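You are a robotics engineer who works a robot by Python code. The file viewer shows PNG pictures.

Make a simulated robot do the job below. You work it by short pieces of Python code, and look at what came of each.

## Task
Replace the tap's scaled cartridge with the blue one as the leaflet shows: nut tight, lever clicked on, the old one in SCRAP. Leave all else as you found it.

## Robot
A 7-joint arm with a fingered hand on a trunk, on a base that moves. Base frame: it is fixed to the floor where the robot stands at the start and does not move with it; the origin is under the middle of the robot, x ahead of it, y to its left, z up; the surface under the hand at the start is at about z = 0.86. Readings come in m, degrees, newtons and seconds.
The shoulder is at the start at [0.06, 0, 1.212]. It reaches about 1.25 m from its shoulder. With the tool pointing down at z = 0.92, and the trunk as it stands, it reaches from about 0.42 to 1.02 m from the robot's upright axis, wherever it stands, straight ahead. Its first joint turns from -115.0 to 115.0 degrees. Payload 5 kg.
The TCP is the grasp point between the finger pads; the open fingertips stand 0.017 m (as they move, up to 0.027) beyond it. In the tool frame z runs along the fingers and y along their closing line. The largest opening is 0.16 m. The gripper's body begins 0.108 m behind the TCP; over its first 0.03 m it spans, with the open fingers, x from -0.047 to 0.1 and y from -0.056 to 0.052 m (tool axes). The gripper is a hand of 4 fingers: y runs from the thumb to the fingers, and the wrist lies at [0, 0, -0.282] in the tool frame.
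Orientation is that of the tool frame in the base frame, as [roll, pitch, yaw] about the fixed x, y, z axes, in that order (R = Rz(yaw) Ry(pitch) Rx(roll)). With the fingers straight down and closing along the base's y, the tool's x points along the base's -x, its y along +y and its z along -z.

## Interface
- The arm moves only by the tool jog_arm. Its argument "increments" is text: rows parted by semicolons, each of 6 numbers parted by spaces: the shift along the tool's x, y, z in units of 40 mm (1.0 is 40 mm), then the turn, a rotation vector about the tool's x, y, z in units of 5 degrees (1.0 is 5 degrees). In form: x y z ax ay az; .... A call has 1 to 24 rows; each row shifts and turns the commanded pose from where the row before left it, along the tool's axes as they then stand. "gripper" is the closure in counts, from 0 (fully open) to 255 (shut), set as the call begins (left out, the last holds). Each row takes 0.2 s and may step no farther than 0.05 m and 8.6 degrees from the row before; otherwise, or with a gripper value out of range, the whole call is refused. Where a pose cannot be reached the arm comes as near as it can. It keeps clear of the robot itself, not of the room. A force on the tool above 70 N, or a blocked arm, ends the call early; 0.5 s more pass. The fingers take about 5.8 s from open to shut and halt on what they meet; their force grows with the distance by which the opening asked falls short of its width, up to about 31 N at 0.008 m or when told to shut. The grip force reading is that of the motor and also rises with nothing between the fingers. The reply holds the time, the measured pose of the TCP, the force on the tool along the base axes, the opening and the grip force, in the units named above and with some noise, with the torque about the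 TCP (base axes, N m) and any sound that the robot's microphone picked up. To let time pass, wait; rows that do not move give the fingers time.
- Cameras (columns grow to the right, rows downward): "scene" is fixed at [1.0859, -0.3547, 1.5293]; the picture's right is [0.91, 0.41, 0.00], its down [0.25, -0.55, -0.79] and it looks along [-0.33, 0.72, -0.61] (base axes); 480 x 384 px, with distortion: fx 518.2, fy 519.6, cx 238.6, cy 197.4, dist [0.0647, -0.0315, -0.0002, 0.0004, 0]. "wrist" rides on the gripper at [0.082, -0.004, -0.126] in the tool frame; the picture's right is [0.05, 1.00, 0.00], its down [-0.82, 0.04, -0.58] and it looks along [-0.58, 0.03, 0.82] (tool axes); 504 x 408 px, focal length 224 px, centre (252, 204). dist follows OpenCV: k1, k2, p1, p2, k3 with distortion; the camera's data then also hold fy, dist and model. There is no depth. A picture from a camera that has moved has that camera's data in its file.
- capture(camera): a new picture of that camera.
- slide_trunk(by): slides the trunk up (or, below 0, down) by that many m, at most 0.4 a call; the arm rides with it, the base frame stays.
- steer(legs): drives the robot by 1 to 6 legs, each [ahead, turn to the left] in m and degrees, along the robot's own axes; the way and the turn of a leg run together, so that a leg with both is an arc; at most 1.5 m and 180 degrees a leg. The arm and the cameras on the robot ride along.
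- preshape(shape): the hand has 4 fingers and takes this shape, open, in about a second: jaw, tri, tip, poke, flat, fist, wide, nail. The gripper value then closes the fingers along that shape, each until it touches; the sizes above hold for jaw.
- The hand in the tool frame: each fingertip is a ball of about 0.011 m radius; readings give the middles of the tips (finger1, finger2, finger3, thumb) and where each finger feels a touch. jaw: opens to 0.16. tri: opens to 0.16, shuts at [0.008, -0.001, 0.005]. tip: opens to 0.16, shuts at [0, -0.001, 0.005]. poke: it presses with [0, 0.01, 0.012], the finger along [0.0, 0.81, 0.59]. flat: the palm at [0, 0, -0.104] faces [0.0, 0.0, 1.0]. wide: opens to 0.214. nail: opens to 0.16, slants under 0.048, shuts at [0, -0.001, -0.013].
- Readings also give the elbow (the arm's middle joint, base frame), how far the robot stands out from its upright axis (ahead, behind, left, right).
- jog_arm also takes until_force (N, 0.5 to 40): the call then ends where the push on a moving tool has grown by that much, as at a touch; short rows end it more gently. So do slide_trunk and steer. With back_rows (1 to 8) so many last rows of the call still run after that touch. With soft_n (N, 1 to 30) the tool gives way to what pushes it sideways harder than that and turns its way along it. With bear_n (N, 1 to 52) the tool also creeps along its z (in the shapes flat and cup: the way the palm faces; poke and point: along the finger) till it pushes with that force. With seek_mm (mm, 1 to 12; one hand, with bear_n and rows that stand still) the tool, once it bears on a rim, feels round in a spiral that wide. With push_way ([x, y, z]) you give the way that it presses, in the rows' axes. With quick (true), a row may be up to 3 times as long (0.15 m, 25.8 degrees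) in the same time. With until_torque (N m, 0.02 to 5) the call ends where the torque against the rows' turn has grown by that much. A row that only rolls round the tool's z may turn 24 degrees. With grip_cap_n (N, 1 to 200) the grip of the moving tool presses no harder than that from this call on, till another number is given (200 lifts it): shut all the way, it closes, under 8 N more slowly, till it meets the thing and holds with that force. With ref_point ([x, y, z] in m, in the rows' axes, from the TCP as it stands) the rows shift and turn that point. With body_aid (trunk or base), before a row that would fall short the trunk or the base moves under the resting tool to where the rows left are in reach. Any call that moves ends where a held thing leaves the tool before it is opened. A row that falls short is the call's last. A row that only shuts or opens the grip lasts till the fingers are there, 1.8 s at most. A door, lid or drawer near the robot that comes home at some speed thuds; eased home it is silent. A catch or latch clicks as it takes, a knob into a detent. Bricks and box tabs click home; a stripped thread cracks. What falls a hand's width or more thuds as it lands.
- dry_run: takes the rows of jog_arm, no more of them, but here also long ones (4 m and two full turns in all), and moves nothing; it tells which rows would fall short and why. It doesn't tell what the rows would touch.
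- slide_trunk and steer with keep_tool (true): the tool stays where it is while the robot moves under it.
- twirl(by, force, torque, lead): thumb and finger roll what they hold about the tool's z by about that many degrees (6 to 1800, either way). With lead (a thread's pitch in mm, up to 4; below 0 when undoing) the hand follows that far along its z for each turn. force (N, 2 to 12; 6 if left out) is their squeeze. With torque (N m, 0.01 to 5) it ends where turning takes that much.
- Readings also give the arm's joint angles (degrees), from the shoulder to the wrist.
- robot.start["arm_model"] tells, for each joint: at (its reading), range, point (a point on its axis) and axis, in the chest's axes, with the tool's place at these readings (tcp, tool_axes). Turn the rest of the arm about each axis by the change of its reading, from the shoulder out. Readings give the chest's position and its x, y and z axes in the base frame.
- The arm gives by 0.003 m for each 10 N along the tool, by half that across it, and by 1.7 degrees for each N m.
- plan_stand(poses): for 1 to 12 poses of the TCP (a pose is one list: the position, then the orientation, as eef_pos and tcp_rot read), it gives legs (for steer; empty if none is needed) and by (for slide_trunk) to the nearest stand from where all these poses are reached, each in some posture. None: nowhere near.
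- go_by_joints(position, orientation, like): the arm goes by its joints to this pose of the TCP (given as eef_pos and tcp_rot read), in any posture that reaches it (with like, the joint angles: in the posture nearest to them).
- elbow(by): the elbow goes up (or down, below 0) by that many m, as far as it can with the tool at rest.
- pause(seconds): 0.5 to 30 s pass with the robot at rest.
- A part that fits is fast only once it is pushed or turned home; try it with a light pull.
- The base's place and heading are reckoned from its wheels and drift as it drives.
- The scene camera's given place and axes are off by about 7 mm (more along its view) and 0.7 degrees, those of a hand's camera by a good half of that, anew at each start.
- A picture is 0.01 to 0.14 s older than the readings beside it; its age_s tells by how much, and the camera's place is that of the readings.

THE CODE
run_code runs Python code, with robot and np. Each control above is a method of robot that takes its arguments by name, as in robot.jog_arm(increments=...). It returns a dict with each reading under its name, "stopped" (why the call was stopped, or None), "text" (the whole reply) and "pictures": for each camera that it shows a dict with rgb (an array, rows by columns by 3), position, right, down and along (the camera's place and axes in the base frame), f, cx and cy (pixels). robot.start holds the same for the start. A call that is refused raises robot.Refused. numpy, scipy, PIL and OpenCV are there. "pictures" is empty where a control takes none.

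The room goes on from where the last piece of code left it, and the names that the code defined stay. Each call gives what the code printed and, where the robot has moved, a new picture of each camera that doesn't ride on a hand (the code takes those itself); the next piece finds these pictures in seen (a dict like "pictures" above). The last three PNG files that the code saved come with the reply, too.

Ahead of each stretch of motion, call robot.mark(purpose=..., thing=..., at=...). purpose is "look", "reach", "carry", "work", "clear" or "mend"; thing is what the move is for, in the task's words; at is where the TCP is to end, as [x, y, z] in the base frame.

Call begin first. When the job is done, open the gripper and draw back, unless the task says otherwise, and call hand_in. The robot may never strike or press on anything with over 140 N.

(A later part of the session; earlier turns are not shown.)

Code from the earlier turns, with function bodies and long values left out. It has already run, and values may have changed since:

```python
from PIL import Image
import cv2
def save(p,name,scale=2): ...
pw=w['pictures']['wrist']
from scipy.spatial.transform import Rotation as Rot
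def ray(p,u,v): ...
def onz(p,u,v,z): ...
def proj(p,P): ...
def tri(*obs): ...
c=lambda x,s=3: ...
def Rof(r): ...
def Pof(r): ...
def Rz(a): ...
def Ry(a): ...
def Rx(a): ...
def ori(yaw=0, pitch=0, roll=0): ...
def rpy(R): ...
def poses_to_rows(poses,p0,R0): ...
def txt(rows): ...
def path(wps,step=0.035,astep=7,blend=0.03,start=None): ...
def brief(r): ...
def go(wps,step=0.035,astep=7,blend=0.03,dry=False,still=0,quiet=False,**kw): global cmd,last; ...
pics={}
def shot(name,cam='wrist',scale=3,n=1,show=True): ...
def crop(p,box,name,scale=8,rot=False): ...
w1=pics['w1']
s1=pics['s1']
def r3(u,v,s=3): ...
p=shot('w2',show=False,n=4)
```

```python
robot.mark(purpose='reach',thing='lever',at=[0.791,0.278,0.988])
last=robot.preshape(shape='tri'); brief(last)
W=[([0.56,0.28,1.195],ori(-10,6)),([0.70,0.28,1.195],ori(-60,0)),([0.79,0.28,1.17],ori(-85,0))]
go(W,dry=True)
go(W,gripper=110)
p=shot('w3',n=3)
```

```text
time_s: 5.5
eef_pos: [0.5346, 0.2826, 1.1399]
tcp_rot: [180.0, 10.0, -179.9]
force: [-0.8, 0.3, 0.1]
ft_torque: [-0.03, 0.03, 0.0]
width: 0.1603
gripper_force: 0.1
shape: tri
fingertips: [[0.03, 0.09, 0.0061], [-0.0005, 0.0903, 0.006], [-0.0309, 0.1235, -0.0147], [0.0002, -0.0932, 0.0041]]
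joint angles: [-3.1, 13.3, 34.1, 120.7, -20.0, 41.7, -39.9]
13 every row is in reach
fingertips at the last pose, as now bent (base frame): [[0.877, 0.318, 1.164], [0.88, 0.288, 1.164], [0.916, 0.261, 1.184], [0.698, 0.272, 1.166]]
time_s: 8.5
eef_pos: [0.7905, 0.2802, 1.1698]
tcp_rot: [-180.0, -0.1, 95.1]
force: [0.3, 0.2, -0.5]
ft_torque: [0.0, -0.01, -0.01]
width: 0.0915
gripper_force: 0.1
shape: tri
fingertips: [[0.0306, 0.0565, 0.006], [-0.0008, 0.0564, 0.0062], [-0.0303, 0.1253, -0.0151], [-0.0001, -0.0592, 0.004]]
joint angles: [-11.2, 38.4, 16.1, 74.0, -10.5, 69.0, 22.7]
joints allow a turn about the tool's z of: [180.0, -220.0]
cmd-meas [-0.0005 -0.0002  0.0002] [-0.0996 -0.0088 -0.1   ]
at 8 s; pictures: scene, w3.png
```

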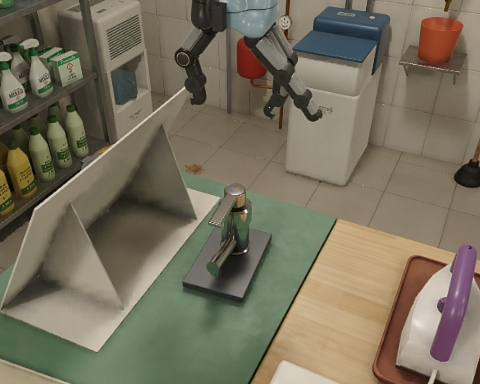

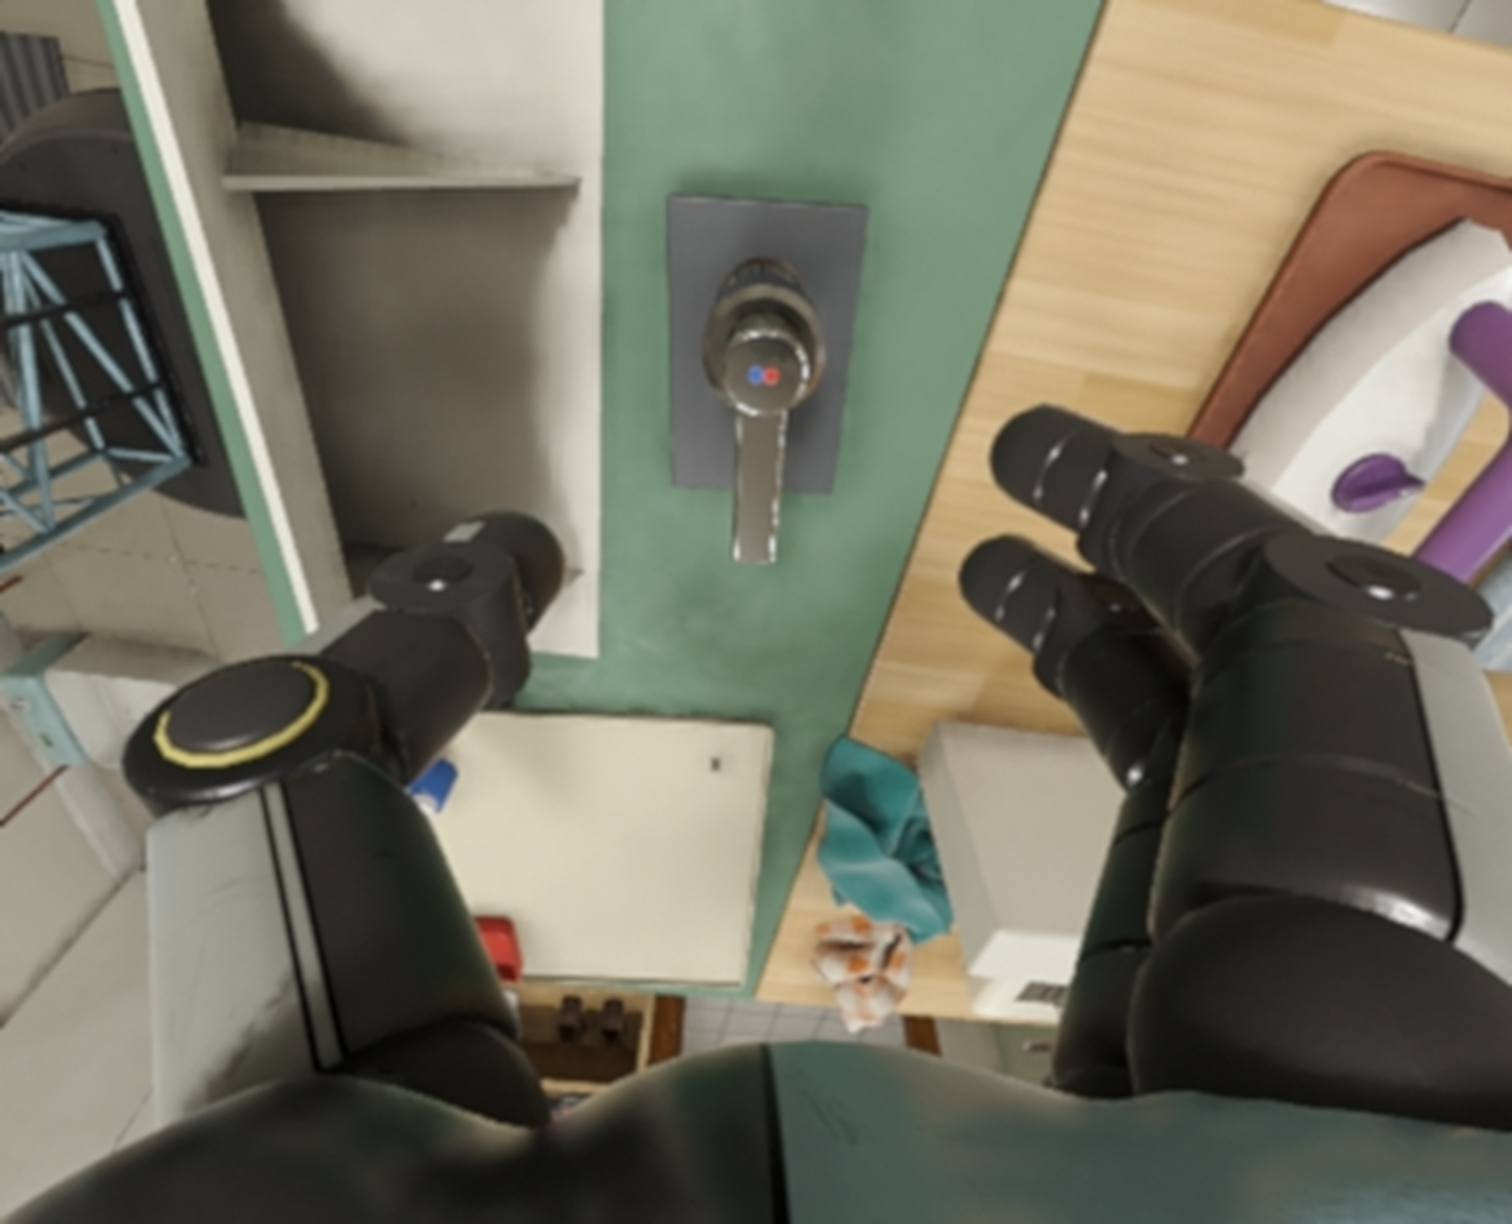

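```python
w3=pics['w3']; s3=shot('s3','scene',n=4,show=False); st3=last
def dots(p,u,v,h=8):
    im=p['rgb'].astype(float); u=int(round(u));v=int(round(v)); sub=im[v-h:v+h+1,u-h:u+h+1]
    yy,xx=np.mgrid[v-h:v+h+1,u-h:u+h+1]; out=[]
    for w in (sub[...,2]-(sub[...,0]+sub[...,1])/2, sub[...,0]-(sub[...,2]+sub[...,1])/2):
        w=w-np.median(w); w=np.clip(w-0.4*w.max(),0,None); out.append(np.array([(w*xx).sum(),(w*yy).sum()])/w.sum())
    return out
dw3=dots(w3,254,125); ds=dots(s1,235,188,4); print(dw3,ds)
for a,b in zip(dw3,ds): print(tri((w3,*a),(s1,*b)))
for (a,b) in [((670,197),None),((867,207),(815,700)),((673,486),(550,847)),((832,492),(728,893))]:
    print(onz(w3,c(a[0]),c(a[1]),0.874), tri((w3,c(a[0]),c(a[1])),(s1,c(b[0]),c(b[1]))) if b else '')
def overlay(p,name,pts=[],circles=[],box=None,scale=3,rot=False,lines=[]):
    H,W_=p['rgb'].shape[:2]; box=box or (0,0,W_,H)
    im=Image.fromarray(p['rgb']).crop(box); im=np.array(im.resize((im.width*scale,im.height*scale),Image.BICUBIC))
    f=lambda P:((proj(p,P)+0.5-np.array(box[:2]))*scale-0.5)
    for P in pts: cv2.drawMarker(im,tuple(int(round(x)) for x in f(P)),(255,0,255),cv2.MARKER_CROSS,14,1)
    for C in circles:
        cen,r=np.array(C[0],float),C[1]; n=np.array(C[2],float) if len(C)>2 else np.array([0,0,1.]); n/=np.linalg.norm(n)
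        a=np.cross(n,[1,0.1,0]);a/=np.linalg.norm(a);b=np.cross(n,a)
        q=np.array([f(cen+r*(np.cos(t)*a+np.sin(t)*b)) for t in np.linspace(0,2*np.pi,72)])
        cv2.polylines(im,[(q*16).round().astype(np.int32)],True,(255,255,0),1,cv2.LINE_AA,4)
    for L in lines:
        q=np.array([f(P) for P in L]); cv2.polylines(im,[(q*16).round().astype(np.int32)],False,(255,0,0),1,cv2.LINE_AA,4)
    im=Image.fromarray(im)
    if rot: im=im.rotate(180)
    im.save(name)
def tips(r): return [Pof(r)+Rof(r)@np.array(t) for t in r['fingertips']]
T=tips(last)
overlay(w3,'a.png',T,[(t,0.011,t-w3['position']) for t in T],box=(130,40,400,240),scale=6)
overlay(s3,'b.png',T,[(t,0.011,t-s3['position']) for t in T],box=(160,20,340,140),scale=8)
```

```text
[array([251.4218, 124.459 ]), array([256.7586, 124.7049])] [array([232.6514, 187.8339]), array([236.4747, 188.5346])]
(array([0.7893, 0.2805, 1.0127]), [0.0016714963798855687, 0.0016714963798857903])
(array([0.7959, 0.2812, 1.0129]), [0.0015737958501816638, 0.0015737958501817109])
[0.7381 0.3282 0.874 ] 
[0.8432 0.3382 0.874 ] (array([0.8407, 0.3383, 0.8848]), [0.0009415391975797665, 0.0009415391975797689])
[0.7507 0.1619 0.874 ] (array([0.7495, 0.1643, 0.8807]), [0.0017973389497156842, 0.0017973389497158807])
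[0.8581 0.1725 0.874 ] (array([0.855 , 0.1748, 0.8811]), [0.0018928391038015087, 0.001892839103801646])
at 8 s; pictures: a.png, b.png
```

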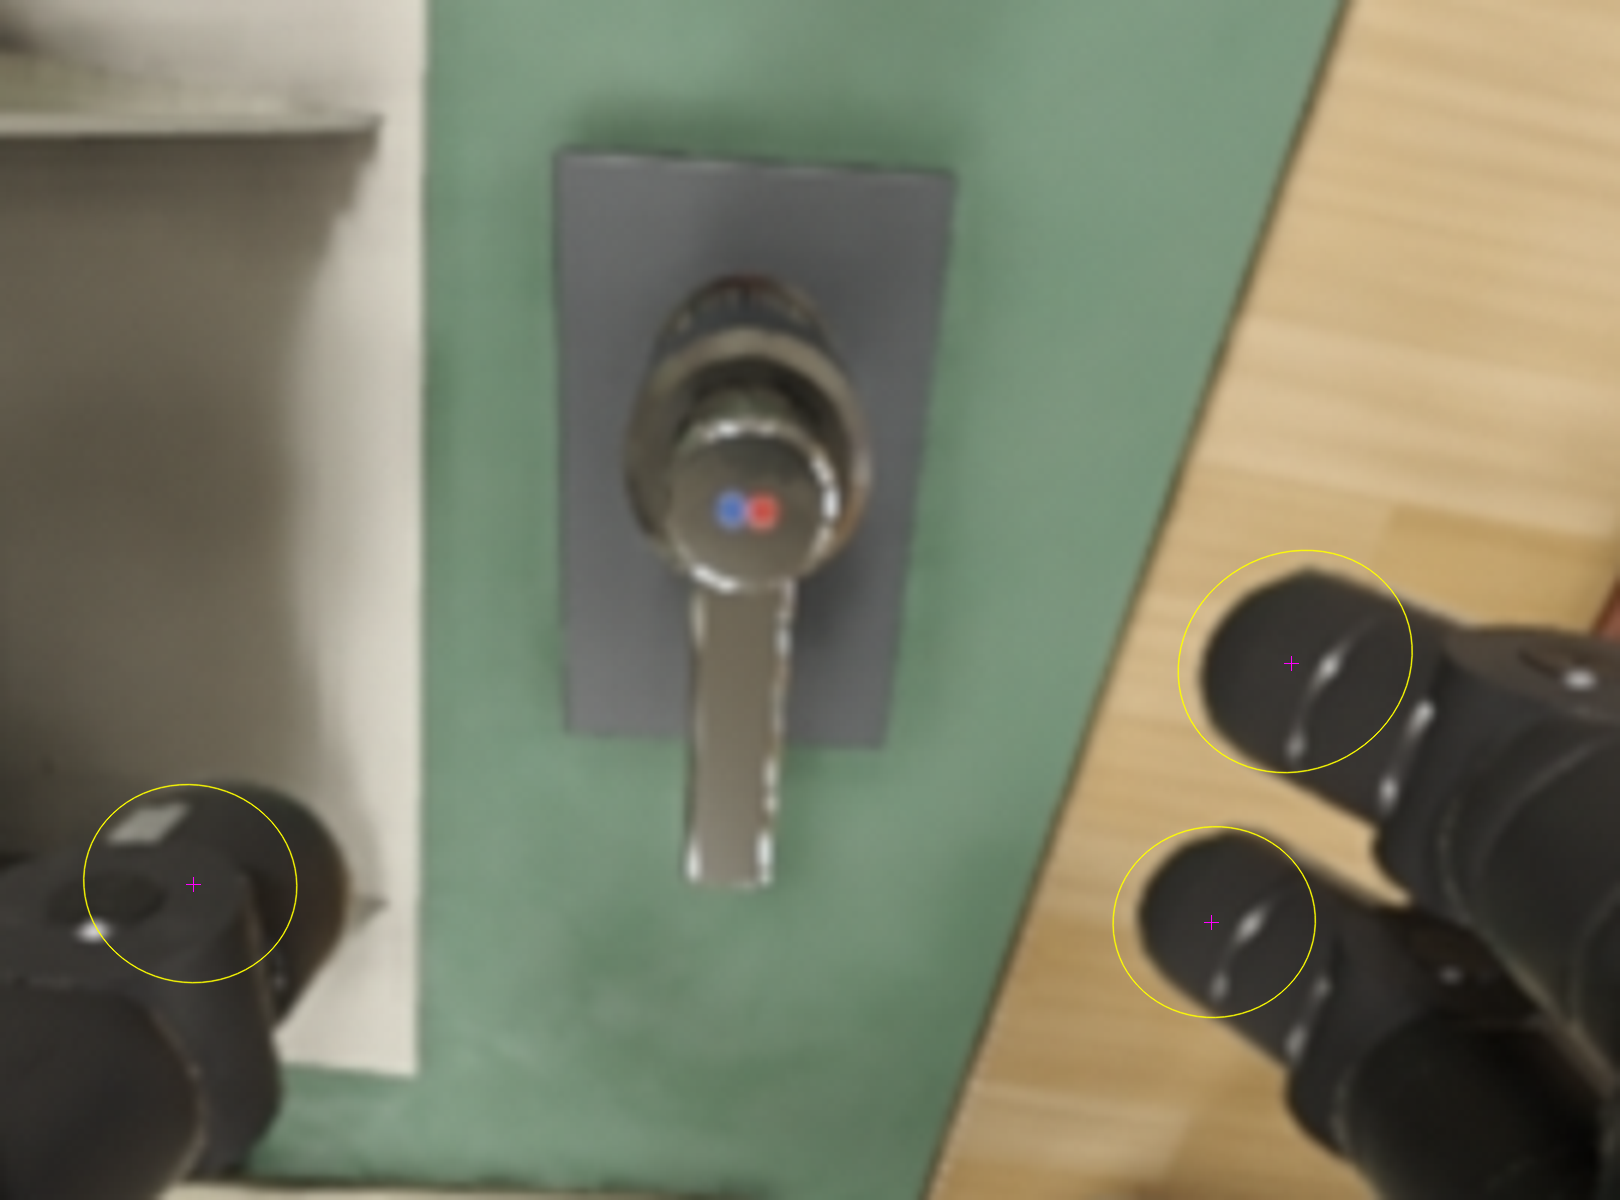

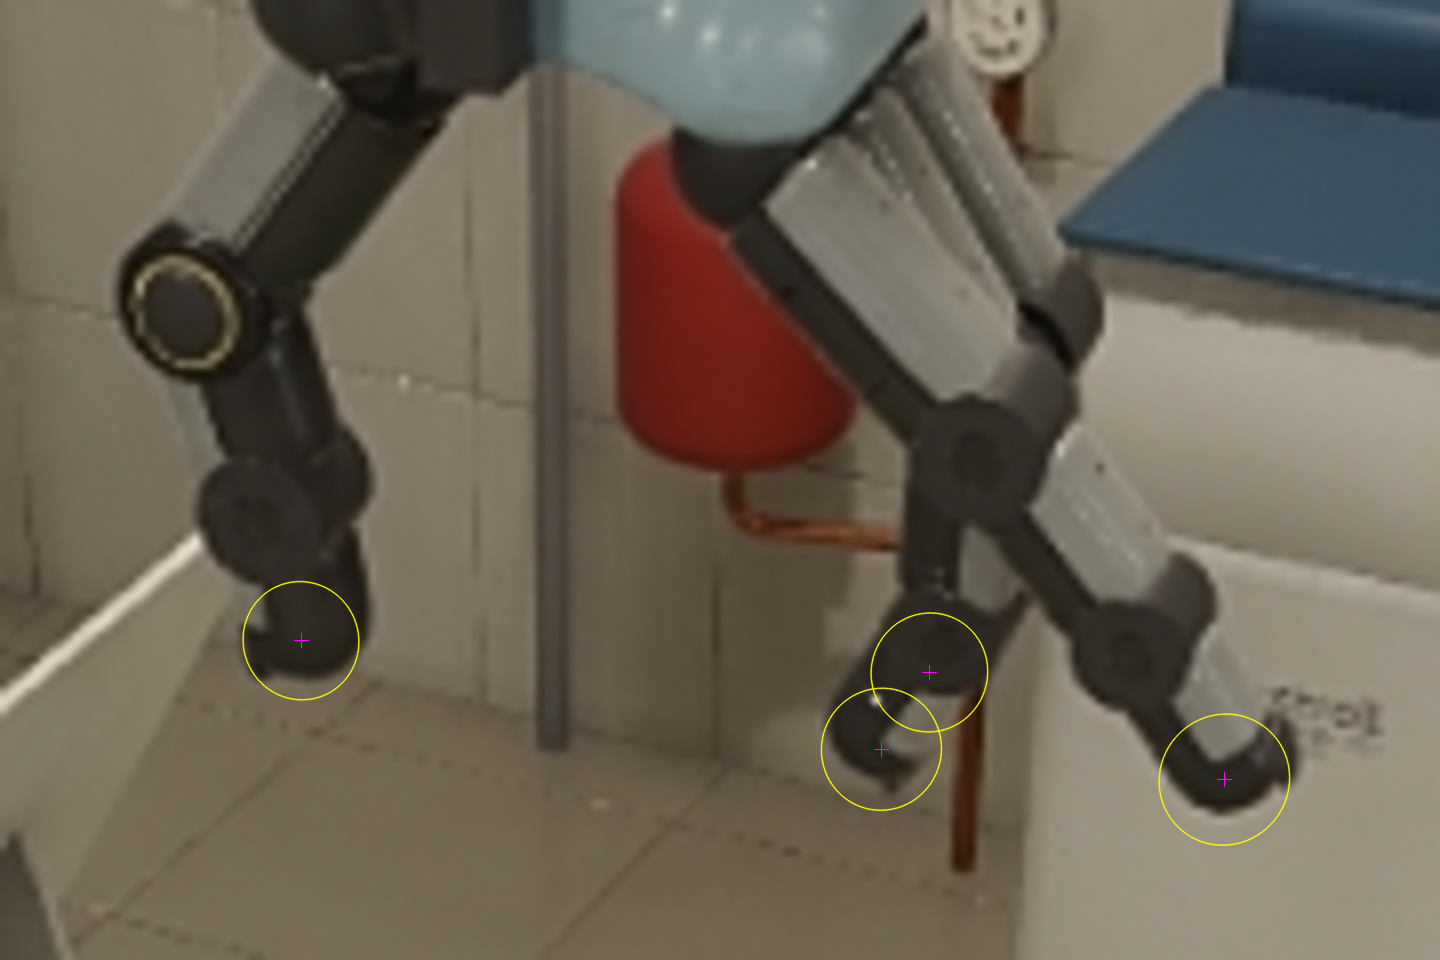

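```python
go([([0.79,0.273,1.06],ori(-85,0))],gripper=130)
w4=shot('w4',n=4); s4=shot('s4','scene',n=4,show=False); st4=last
```

```text
time_s: 9.8
eef_pos: [0.7903, 0.2729, 1.0577]
tcp_rot: [-180.0, -0.1, 95.2]
force: [-0.9, 0.6, -0.1]
ft_torque: [0.01, 0.0, 0.02]
width: 0.0783
gripper_force: 0.0
shape: tri
fingertips: [[0.0298, 0.0495, 0.0065], [-0.0003, 0.049, 0.0065], [-0.0293, 0.1244, -0.0142], [0.0, -0.0524, 0.0038]]
joint angles: [-11.4, 43.1, 14.5, 80.3, -11.5, 58.1, 23.2]
joints allow a turn about the tool's z of: [190.0, -220.0]
cmd-meas [-0.0003  0.0001  0.0023] [-0.0996 -0.0089 -0.2   ]
at 10 s; pictures: scene, w4.png
```

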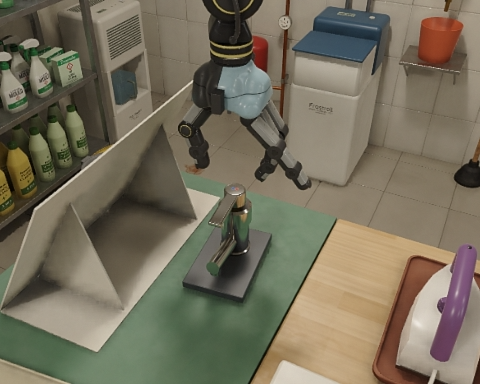

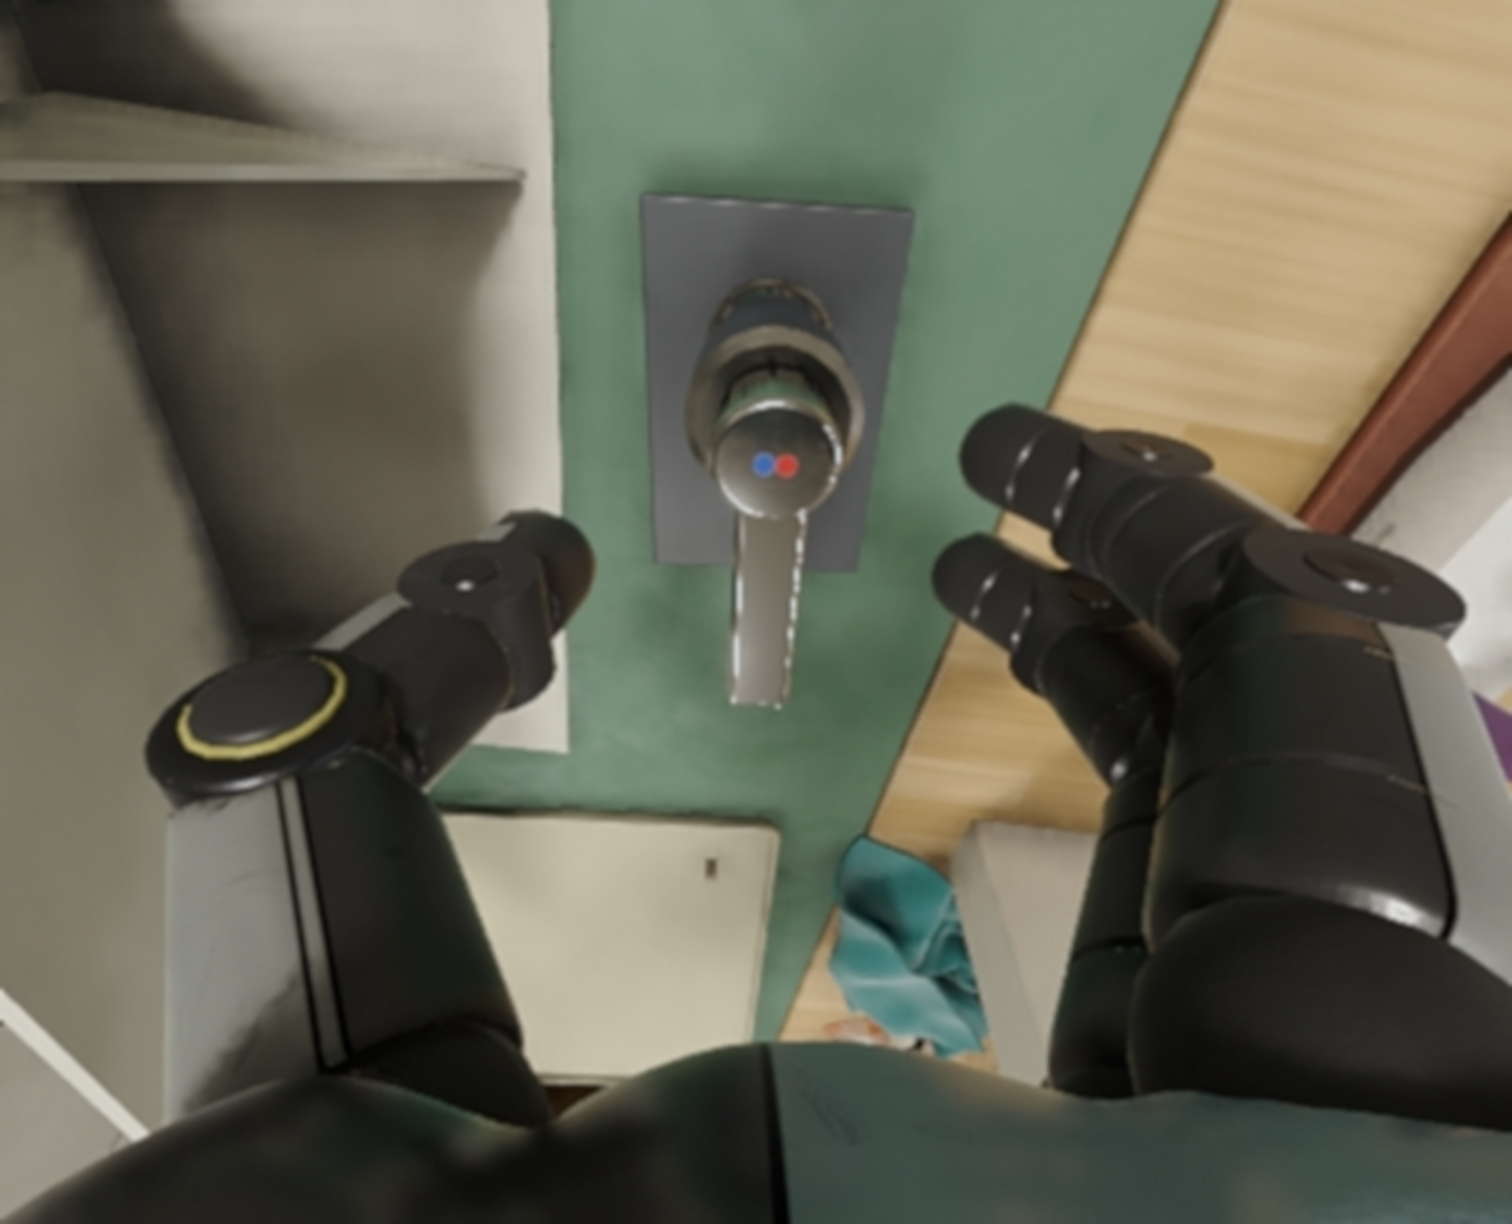

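```python
from scipy.optimize import least_squares
w2=pics['w2']
cc=lambda u,v:(c(u),c(v))
dw4=dots(w4,258,154,10)
OBS={'A':{'w3':cc(668,195),'w4':cc(641,194),'w0':cc(1432,388)},
'B':{'w3':cc(868,207),'w4':cc(914,211),'s1':cc(816,700)},
'C':{'w3':cc(673,486),'w4':cc(655,562),'s1':cc(549,847),'w0':cc(1108,397)},
'D':{'w3':cc(832,493),'w4':cc(857,572),'s1':cc(729,893),'w0':cc(1066,573)},
'E':{'w0':cc(797,268),'w3':cc(598,657),'w4':cc(568,751),'s1':cc(293,1055)},
'F':{'w0':cc(918,237),'w1':r3(774,605),'s1':cc(104,630)},
'I':{'w0':cc(708,972),'w1':r3(816,399),'w3':cc(968,975),'s1':cc(848,1084)},
'K':{'w1':r3(727,953),'w2':r3(1381,919)},'L':{'w1':r3(478,938),'w2':r3(1057,902)},
'M':{'w1':r3(725,1083),'w2':r3(1330,1082)},'N':{'w1':r3(488,1067),'w2':r3(1029,1062)},
'bl':{'w3':dw3[0],'w4':dw4[0],'s1':ds[0]},'rd':{'w3':dw3[1],'w4':dw4[1],'s1':ds[1]}}
def montage(items,name,h=7,s=14,cols=8):
    ims=[]
    for lab,p,(u,v) in items:
        M=np.array([[s,0,(h-u)*s],[0,s,(h-v)*s]],float)
        im=cv2.warpAffine(p['rgb'],M,(2*h*s,2*h*s),flags=cv2.INTER_CUBIC)
        cv2.drawMarker(im,(h*s,h*s),(255,0,255),cv2.MARKER_CROSS,2*s,1); cv2.putText(im,lab,(3,14),0,0.5,(255,0,0),1); ims.append(im)
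    while len(ims)%cols: ims.append(ims[0]*0)
    Image.fromarray(np.vstack([np.hstack(ims[i:i+cols]) for i in range(0,len(ims),cols)])).save(name)
montage([(k+' '+n,pics[n],uv) for k in OBS for n,uv in OBS[k].items()],'a.png')
def corr(p,x):
    q=dict(p); Rm=np.array([p['right'],p['down'],p['along']]).T
    U,_,Vt=np.linalg.svd(Rm); Rm=U@Vt
    q['position']=p['position']+Rm@x[:3]; R2=Rm@Rot.from_rotvec(x[3:6]).as_matrix()
    q['right'],q['down'],q['along']=R2.T; return q
EXTRA=[]
def ba(verbose=True):
    global XW,XS,PTS
    ks=list(OBS); X0=np.concatenate([tri(*[(pics[n],*uv) for n,uv in OBS[k].items()])[0] for k in ks])
    ns=sorted({n for k in ks for n in OBS[k] if n[0]=='w'})
    def res(x):
        r=list(x[:3]/0.003)+list(x[3:6]/0.005)+list(x[6:9]/0.006)+list(x[9:12]/0.009)
        e=x[12+3*len(ks):].reshape(-1,6); r+=list((e/np.array([4e-4]*3+[8e-4]*3)).ravel())
        Q={n:corr(pics[n],x[:6]+e[i]) for i,n in enumerate(ns)}; Q['s1']=corr(pics['s1'],x[6:12])
        for i,k in enumerate(ks):
            for n,uv in OBS[k].items(): r+=list((proj(Q[n],x[12+3*i:15+3*i])-uv)/(0.4 if len(k)==1 else 0.2))
        for f in EXTRA: r+=list(f(x,{k:x[12+3*i:15+3*i] for i,k in enumerate(ks)}))
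        return np.array(r)
    so=least_squares(res,np.r_[np.zeros(12),X0,np.zeros(6*len(ns))],loss='soft_l1',x_scale=1e-3)
    XW,XS=so.x[:6],so.x[6:12]; PTS={k:so.x[12+3*i:15+3*i] for i,k in enumerate(ks)}
    sd=np.sqrt(np.diag(np.linalg.inv(so.jac.T@so.jac)))
    print('XW',XW,sd[:6],'\nXS',XS,sd[6:12],'rms',np.sqrt(np.mean(so.fun**2)))
    if verbose:
        for i,k in enumerate(ks): print(k,PTS[k],sd[12+3*i:15+3*i],{n:(proj(C(n),PTS[k])-uv).round(1).tolist() for n,uv in OBS[k].items()})
def C(n):
    p=pics[n] if isinstance(n,str) else n
    return corr(p,XS if 'dist' in p else XW)
ba()
```

```text
XW [-0.0022  0.0012  0.0011 -0.0007 -0.0047 -0.0011] [0.0016 0.0026 0.0026 0.0027 0.0028 0.0027] 
XS [-0.0088 -0.002   0.0016 -0.0143  0.008   0.0008] [0.0056 0.0038 0.0045 0.005  0.0062 0.0031] rms 4.004249124412715
A [0.7322 0.3265 0.8688] [0.0016 0.0018 0.0046] {'w3': [-0.2, -0.3], 'w4': [0.5, 0.3], 'w0': [0.4, -0.2]}
B [0.8404 0.3359 0.8704] [0.0011 0.0018 0.0048] {'w3': [0.1, -0.3], 'w4': [0.0, 0.2], 's1': [-0.2, 0.0]}
C [0.746  0.1581 0.8706] [0.0014 0.0009 0.0043] {'w3': [-0.1, -0.2], 'w4': [0.1, -0.1], 's1': [-0.7, -0.0], 'w0': [0.2, 0.4]}
D [0.8542 0.1685 0.8723] [0.0009 0.001  0.0044] {'w3': [-0.0, -0.1], 'w4': [-0.4, -0.3], 's1': [0.1, -0.2], 'w0': [-0.4, 0.5]}
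E [ 0.6937 -0.0084  0.8616] [0.0017 0.0014 0.0044] {'w0': [1.7, -0.2], 'w3': [-0.1, 0.1], 'w4': [0.2, 0.4], 's1': [0.1, 0.4]}
F [ 0.6526 -0.0087  1.1238] [0.0019 0.0013 0.0029] {'w0': [0.6, 0.2], 'w1': [-0.4, -0.1], 's1': [-0.1, 0.0]}
I [ 0.9885 -0.0393  1.0547] [0.0022 0.0013 0.0034] {'w0': [-0.0, 0.1], 'w1': [-0.7, 0.3], 'w3': [8.8, -15.1], 's1': [-0.2, -0.1]}
K [0.5579 0.0076 0.9577] [0.002  0.0014 0.0033] {'w1': [-0.2, 0.1], 'w2': [0.0, -0.0]}
L [0.5592 0.1429 0.9534] [0.002  0.0013 0.0034] {'w1': [-0.2, 0.0], 'w2': [0.0, 0.1]}
M [0.5141 0.0063 0.881 ] [0.002  0.0015 0.0035] {'w1': [-0.2, -0.2], 'w2': [0.0, 0.2]}
N [0.5151 0.1427 0.8778] [0.002  0.0014 0.0036] {'w1': [-0.2, -0.0], 'w2': [0.0, 0.1]}
bl [0.7877 0.2761 1.0023] [0.0012 0.0014 0.0038] {'w3': [-0.0, -0.1], 'w4': [-0.0, 0.0], 's1': [0.1, 0.0]}
rd [0.7943 0.2767 1.0025] [0.0012 0.0014 0.0037] {'w3': [-0.2, -0.1], 'w4': [0.1, 0.0], 's1': [0.1, -0.0]}
at 10 s; pictures: a.png
```

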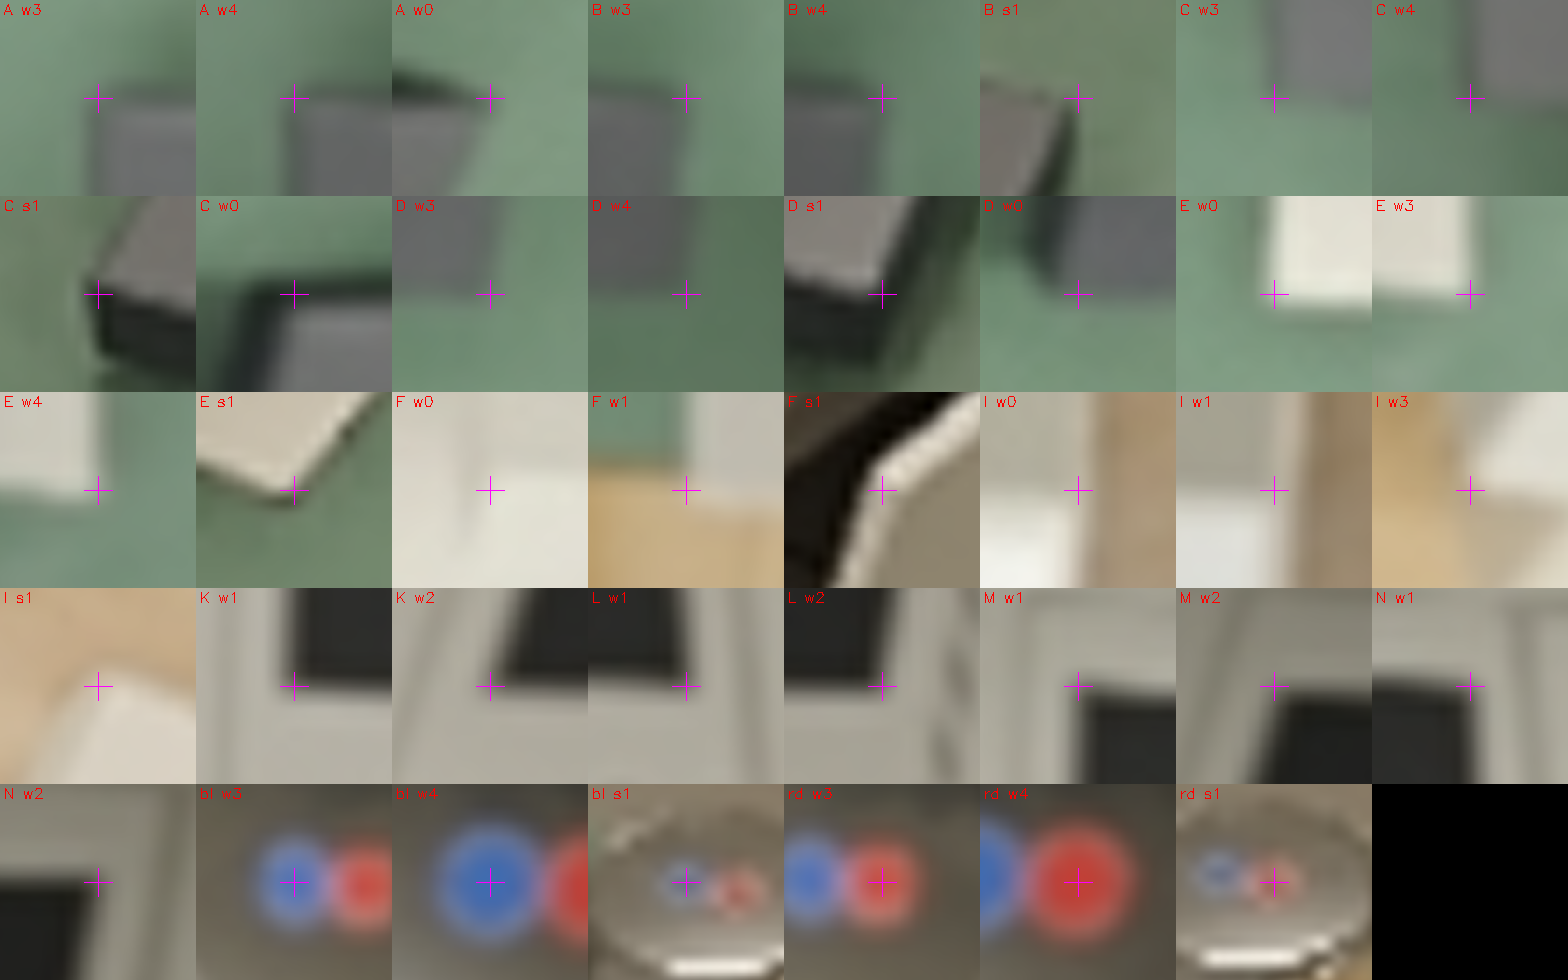

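```python
del OBS['I']['w3']
def adj(k,n,du,dv): OBS[k][n]=(OBS[k][n][0]+du,OBS[k][n][1]+dv)
adj('A','w4',-0.3,0);adj('A','w3',-0.3,-0.2);adj('B','s1',-0.4,0.2);adj('C','s1',-0.5,-0.7);adj('C','w0',-0.6,0.5);adj('D','s1',-0.3,-0.1);adj('D','w0',-1.2,0.3);adj('E','w0',-0.2,0.7);adj('E','w3',0.2,0.4);adj('E','w4',0.1,0.7);adj('E','s1',-0.3,0.7);adj('F','w0',-0.8,-1.2);adj('F','w1',0.3,0.9);adj('F','s1',-0.8,-1.6);adj('I','w0',0.5,0.2);adj('I','w1',0.8,0);adj('I','s1',0,-1.6)
EXTRA=[lambda x,P:[(P[k][2]-P['A'][2])/0.0004 for k in 'BCD']+[(P['K'][2]-P['L'][2])/0.001,(P['M'][2]-P['N'][2])/0.001,(P['E'][2]-0.864)/0.004]]
ba()
H=(PTS['bl']+PTS['rd'])/2; print(H)
d=(PTS['C']+PTS['D']-PTS['A']-PTS['B']); print('tap dir',np.degrees(np.arctan2(d[1],d[0])))
d=(PTS['B']+PTS['D']-PTS['A']-PTS['C']); print('tap dir',np.degrees(np.arctan2(d[1],d[0])))
Z=np.array([0,0,1.])
cir=[(H-0.001*Z,0.0185),(H-0.027*Z,0.0185),(H-0.034*Z,0.029),(H-0.066*Z,0.029),(np.r_[H[:2],PTS['A'][2]],0.028)]
T=tips(st4)
overlay(C('w4'),'a.png',T,cir+[(t,0.011,t-w4['position']) for t in T],box=(150,60,380,250),scale=6)
overlay(C('s4'),'b.png',T,cir+[(t,0.011,t-s4['position']) for t in T],box=(175,140,320,280),scale=9)
```

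```text
XW [-0.0019  0.0034  0.0006  0.0002 -0.003   0.0023] [0.0015 0.0022 0.0023 0.0025 0.0025 0.0024] 
XS [-0.003   0.0013  0.0004 -0.0084  0.0026 -0.0004] [0.0039 0.0032 0.0041 0.0038 0.0044 0.0029] rms 0.4942757808608141
A [0.7337 0.3259 0.8748] [0.0015 0.0016 0.0032] {'w3': [-0.4, -0.1], 'w4': [0.3, 0.2], 'w0': [0.9, 0.3]}
B [0.8414 0.3349 0.8748] [0.0011 0.0016 0.0033] {'w3': [-0.2, -0.2], 'w4': [-0.0, 0.2], 's1': [0.3, -0.1]}
C [0.7475 0.1586 0.8748] [0.0013 0.0009 0.0032] {'w3': [-0.3, -0.2], 'w4': [0.1, 0.1], 's1': [-0.1, 0.1], 'w0': [0.7, 0.4]}
D [0.8553 0.1683 0.8751] [0.0009 0.001  0.0032] {'w3': [-0.2, -0.2], 'w4': [-0.3, -0.4], 's1': [0.1, 0.2], 'w0': [0.2, 0.2]}
E [ 0.6957 -0.0087  0.864 ] [0.0015 0.0011 0.0031] {'w0': [0.5, -0.2], 'w3': [-0.2, -0.0], 'w4': [0.4, 0.1], 's1': [0.1, -0.0]}
F [ 0.6536 -0.0081  1.1266] [0.0017 0.0012 0.0024] {'w0': [1.8, 0.4], 'w1': [-0.9, -0.4], 's1': [0.1, -0.1]}
I [ 0.9909 -0.0368  1.0555] [0.0016 0.0012 0.0027] {'w0': [0.8, -0.0], 'w1': [-0.8, 0.5], 's1': [-0.0, 0.0]}
K [0.5589 0.0086 0.9576] [0.002  0.0015 0.0029] {'w1': [-0.7, -0.2], 'w2': [0.4, 0.1]}
L [0.5597 0.1447 0.9561] [0.002  0.0013 0.003 ] {'w1': [-0.0, -0.2], 'w2': [-0.1, 0.3]}
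M [0.5148 0.0077 0.881 ] [0.002  0.0015 0.0031] {'w1': [-0.6, -0.4], 'w2': [0.3, 0.3]}
N [0.5157 0.1447 0.8804] [0.0019 0.0014 0.0031] {'w1': [-0.1, -0.2], 'w2': [-0.1, 0.3]}
bl [0.7888 0.2755 1.0054] [0.0012 0.0013 0.0027] {'w3': [-0.2, -0.2], 'w4': [0.2, 0.1], 's1': [-0.0, 0.0]}
rd [0.7954 0.2761 1.0056] [0.0012 0.0013 0.0027] {'w3': [-0.3, -0.1], 'w4': [0.3, 0.1], 's1': [-0.1, -0.0]}
[0.7921 0.2758 1.0055]
tap dir -85.25626845078645
tap dir 4.949976185920062
at 10 s; pictures: a.png, b.png
```

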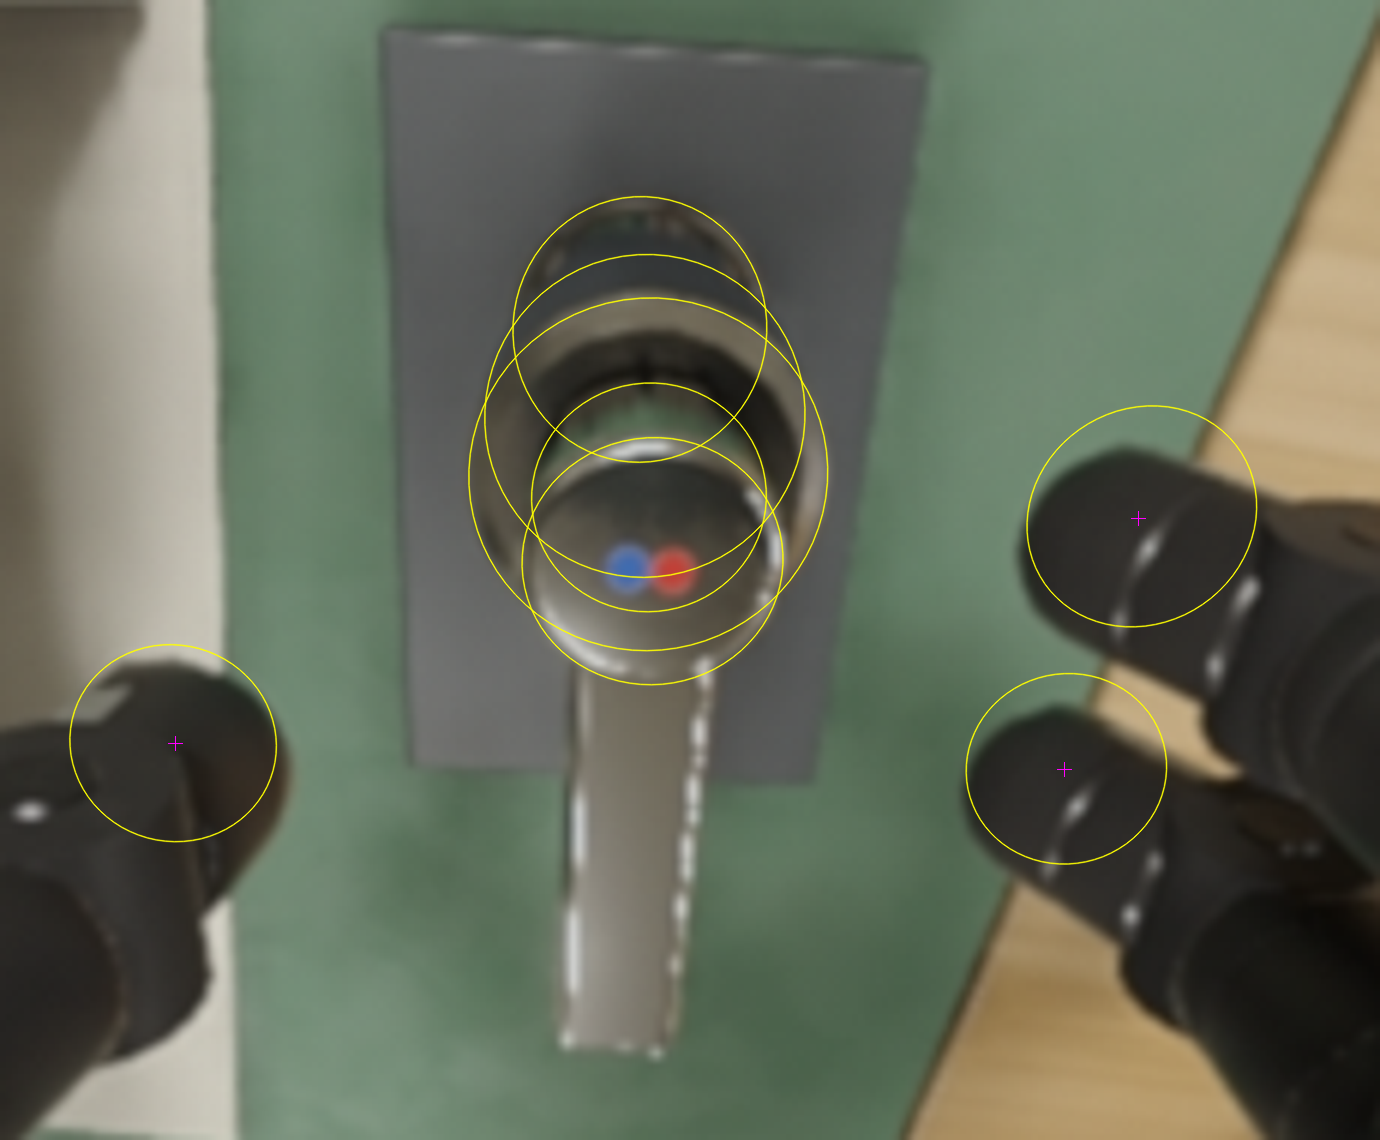

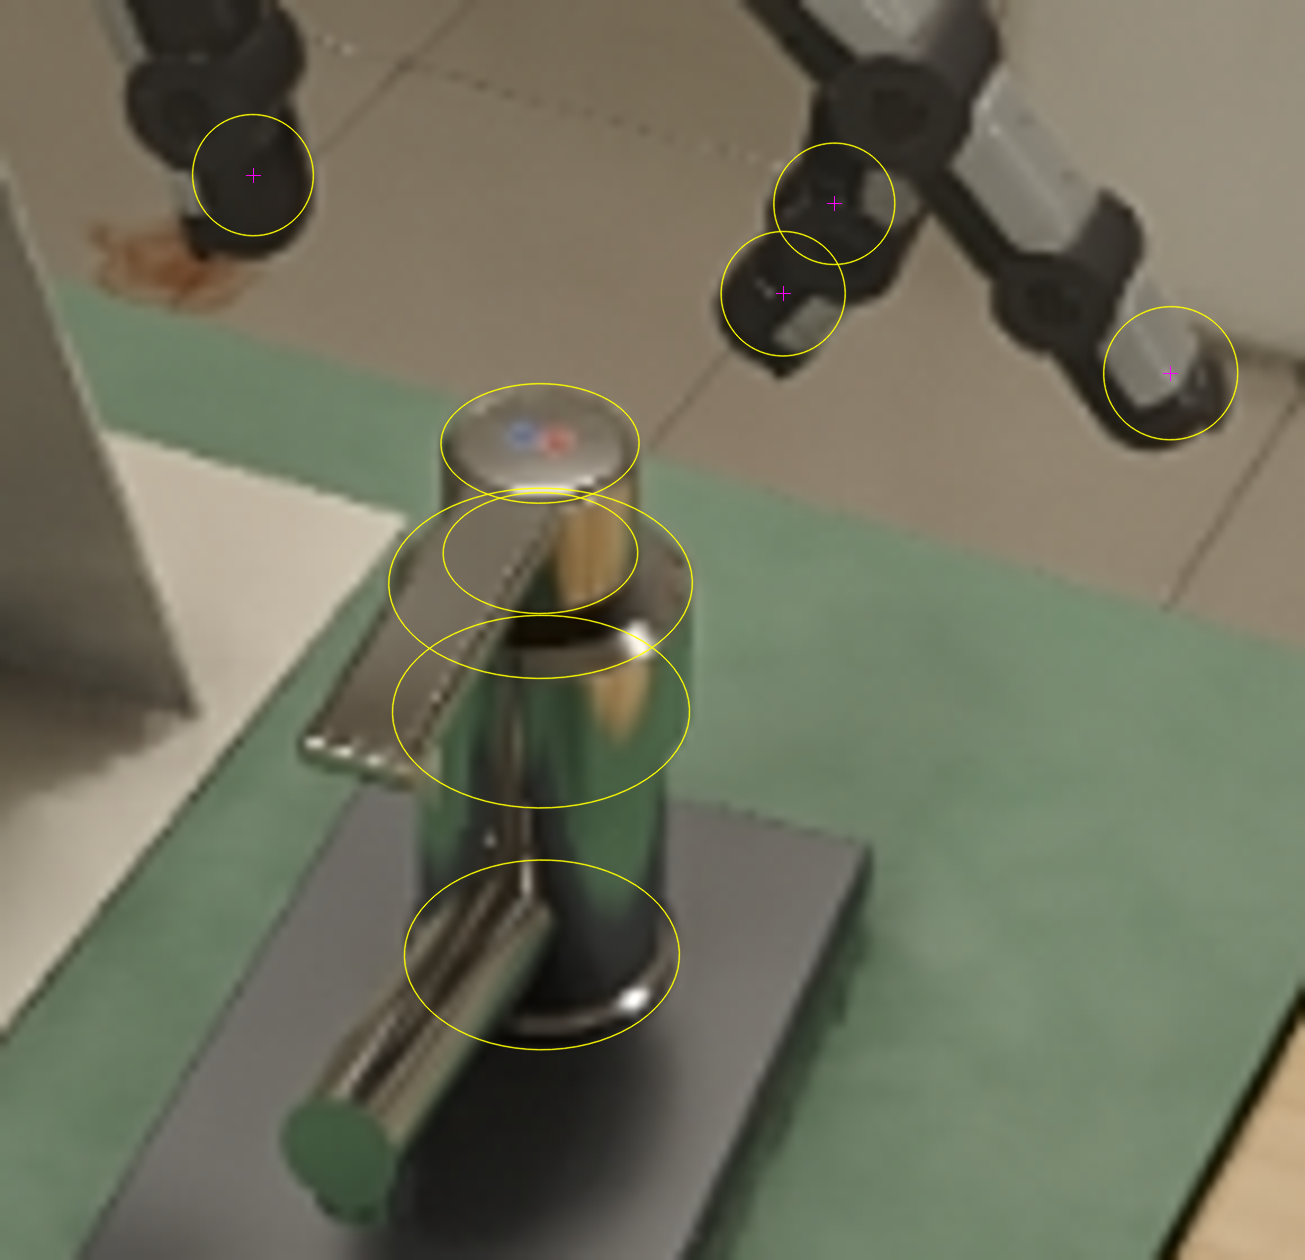

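```python
T4=[T[0],T[1],T[3]]
tw=np.mean([proj(C('w4'),t) for t in T4],0)+[-0.3,3.3]; tsn=np.mean([proj(C('s4'),t) for t in T4],0)+[-0.4,1.8]
EXTRA.append(lambda x,P:list((np.mean([proj(corr(pics['w4'],x[:6]),t) for t in T4],0)-tw)/[1,1.8])+list((np.mean([proj(corr(pics['s4'],x[6:12]),t) for t in T4],0)-tsn)/[0.6,0.9]))
ba()
H=(PTS['bl']+PTS['rd'])/2; print(H)
montage([('w0',pics['w0'],cc(590,472)),('w1',w1,r3(895,700)),('w3',w3,cc(715,764)),('w4',w4,cc(711,868))],'a.png',h=9,s=20,cols=4)
print(tri((C('w0'),*cc(590,472)),(C('w1'),*r3(895,700)),(C('w3'),*cc(715,764)),(C('w4'),*cc(711,868))))
print(tri((C('w0'),*cc(690,547)),(C('w1'),*r3(830,657)),(C('w3'),*cc(771,728)),(C('w4'),*cc(778,830))))
```

```text
XW [-0.0019  0.0025 -0.0011 -0.0008 -0.0034  0.0027] [0.0008 0.0015 0.0021 0.0024 0.0019 0.0025] 
XS [-0.003   0.0008 -0.0033 -0.0077  0.0028 -0.    ] [0.0037 0.0031 0.004  0.0036 0.0043 0.0025] rms 0.5191128610469692
A [0.7332 0.3272 0.8745] [0.0011 0.0014 0.0023] {'w3': [-0.5, -0.1], 'w4': [0.2, 0.2], 'w0': [1.0, 0.5]}
B [0.8413 0.3362 0.8745] [0.0008 0.0014 0.0023] {'w3': [-0.2, -0.3], 'w4': [-0.1, 0.2], 's1': [0.2, 0.0]}
C [0.7469 0.1593 0.8745] [0.001  0.0009 0.0022] {'w3': [-0.3, -0.1], 'w4': [0.0, 0.1], 's1': [-0.1, 0.1], 'w0': [0.7, 0.6]}
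D [0.8552 0.169  0.8747] [0.0007 0.0009 0.0023] {'w3': [-0.2, -0.2], 'w4': [-0.3, -0.5], 's1': [0.1, 0.2], 'w0': [0.2, 0.4]}
E [ 0.6947 -0.0088  0.8636] [0.0013 0.001  0.0022] {'w0': [0.6, -0.0], 'w3': [-0.2, 0.0], 'w4': [0.3, 0.0], 's1': [0.2, -0.1]}
F [ 0.6521 -0.008   1.1271] [0.0014 0.0009 0.0019] {'w0': [2.0, 0.8], 'w1': [-0.7, -0.4], 's1': [0.0, -0.1]}
I [ 0.9915 -0.0372  1.0557] [0.0015 0.0012 0.002 ] {'w0': [0.8, 0.1], 'w1': [-0.8, 0.6], 's1': [-0.0, 0.0]}
K [0.5573 0.0085 0.9584] [0.0019 0.0012 0.0025] {'w1': [-0.6, -0.3], 'w2': [0.4, 0.2]}
L [0.5581 0.1445 0.9568] [0.0018 0.001  0.0025] {'w1': [0.0, -0.2], 'w2': [-0.1, 0.4]}
M [0.5133 0.0077 0.8817] [0.0019 0.0013 0.0026] {'w1': [-0.5, -0.5], 'w2': [0.4, 0.4]}
N [0.5142 0.1446 0.8812] [0.0018 0.0011 0.0026] {'w1': [-0.1, -0.2], 'w2': [-0.1, 0.4]}
bl [0.7885 0.2768 1.0058] [0.0007 0.0011 0.0019] {'w3': [-0.3, -0.2], 'w4': [0.1, 0.1], 's1': [0.0, 0.0]}
rd [0.7951 0.2774 1.0059] [0.0007 0.0011 0.0019] {'w3': [-0.4, -0.2], 'w4': [0.3, 0.1], 's1': [-0.1, -0.0]}
[0.7918 0.2771 1.0059]
(array([ 0.8035, -0.1186,  0.8686]), [0.0009812314854933124, 0.0006437512168454999, 0.0010597135540014332, 0.0005784823643317808])
(array([ 0.8481, -0.062 ,  0.8713]), [0.0006534758750967738, 0.00036308760401543397, 0.0007899465511253806, 0.0001234745368124978])
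at 10 s; pictures: a.png
```

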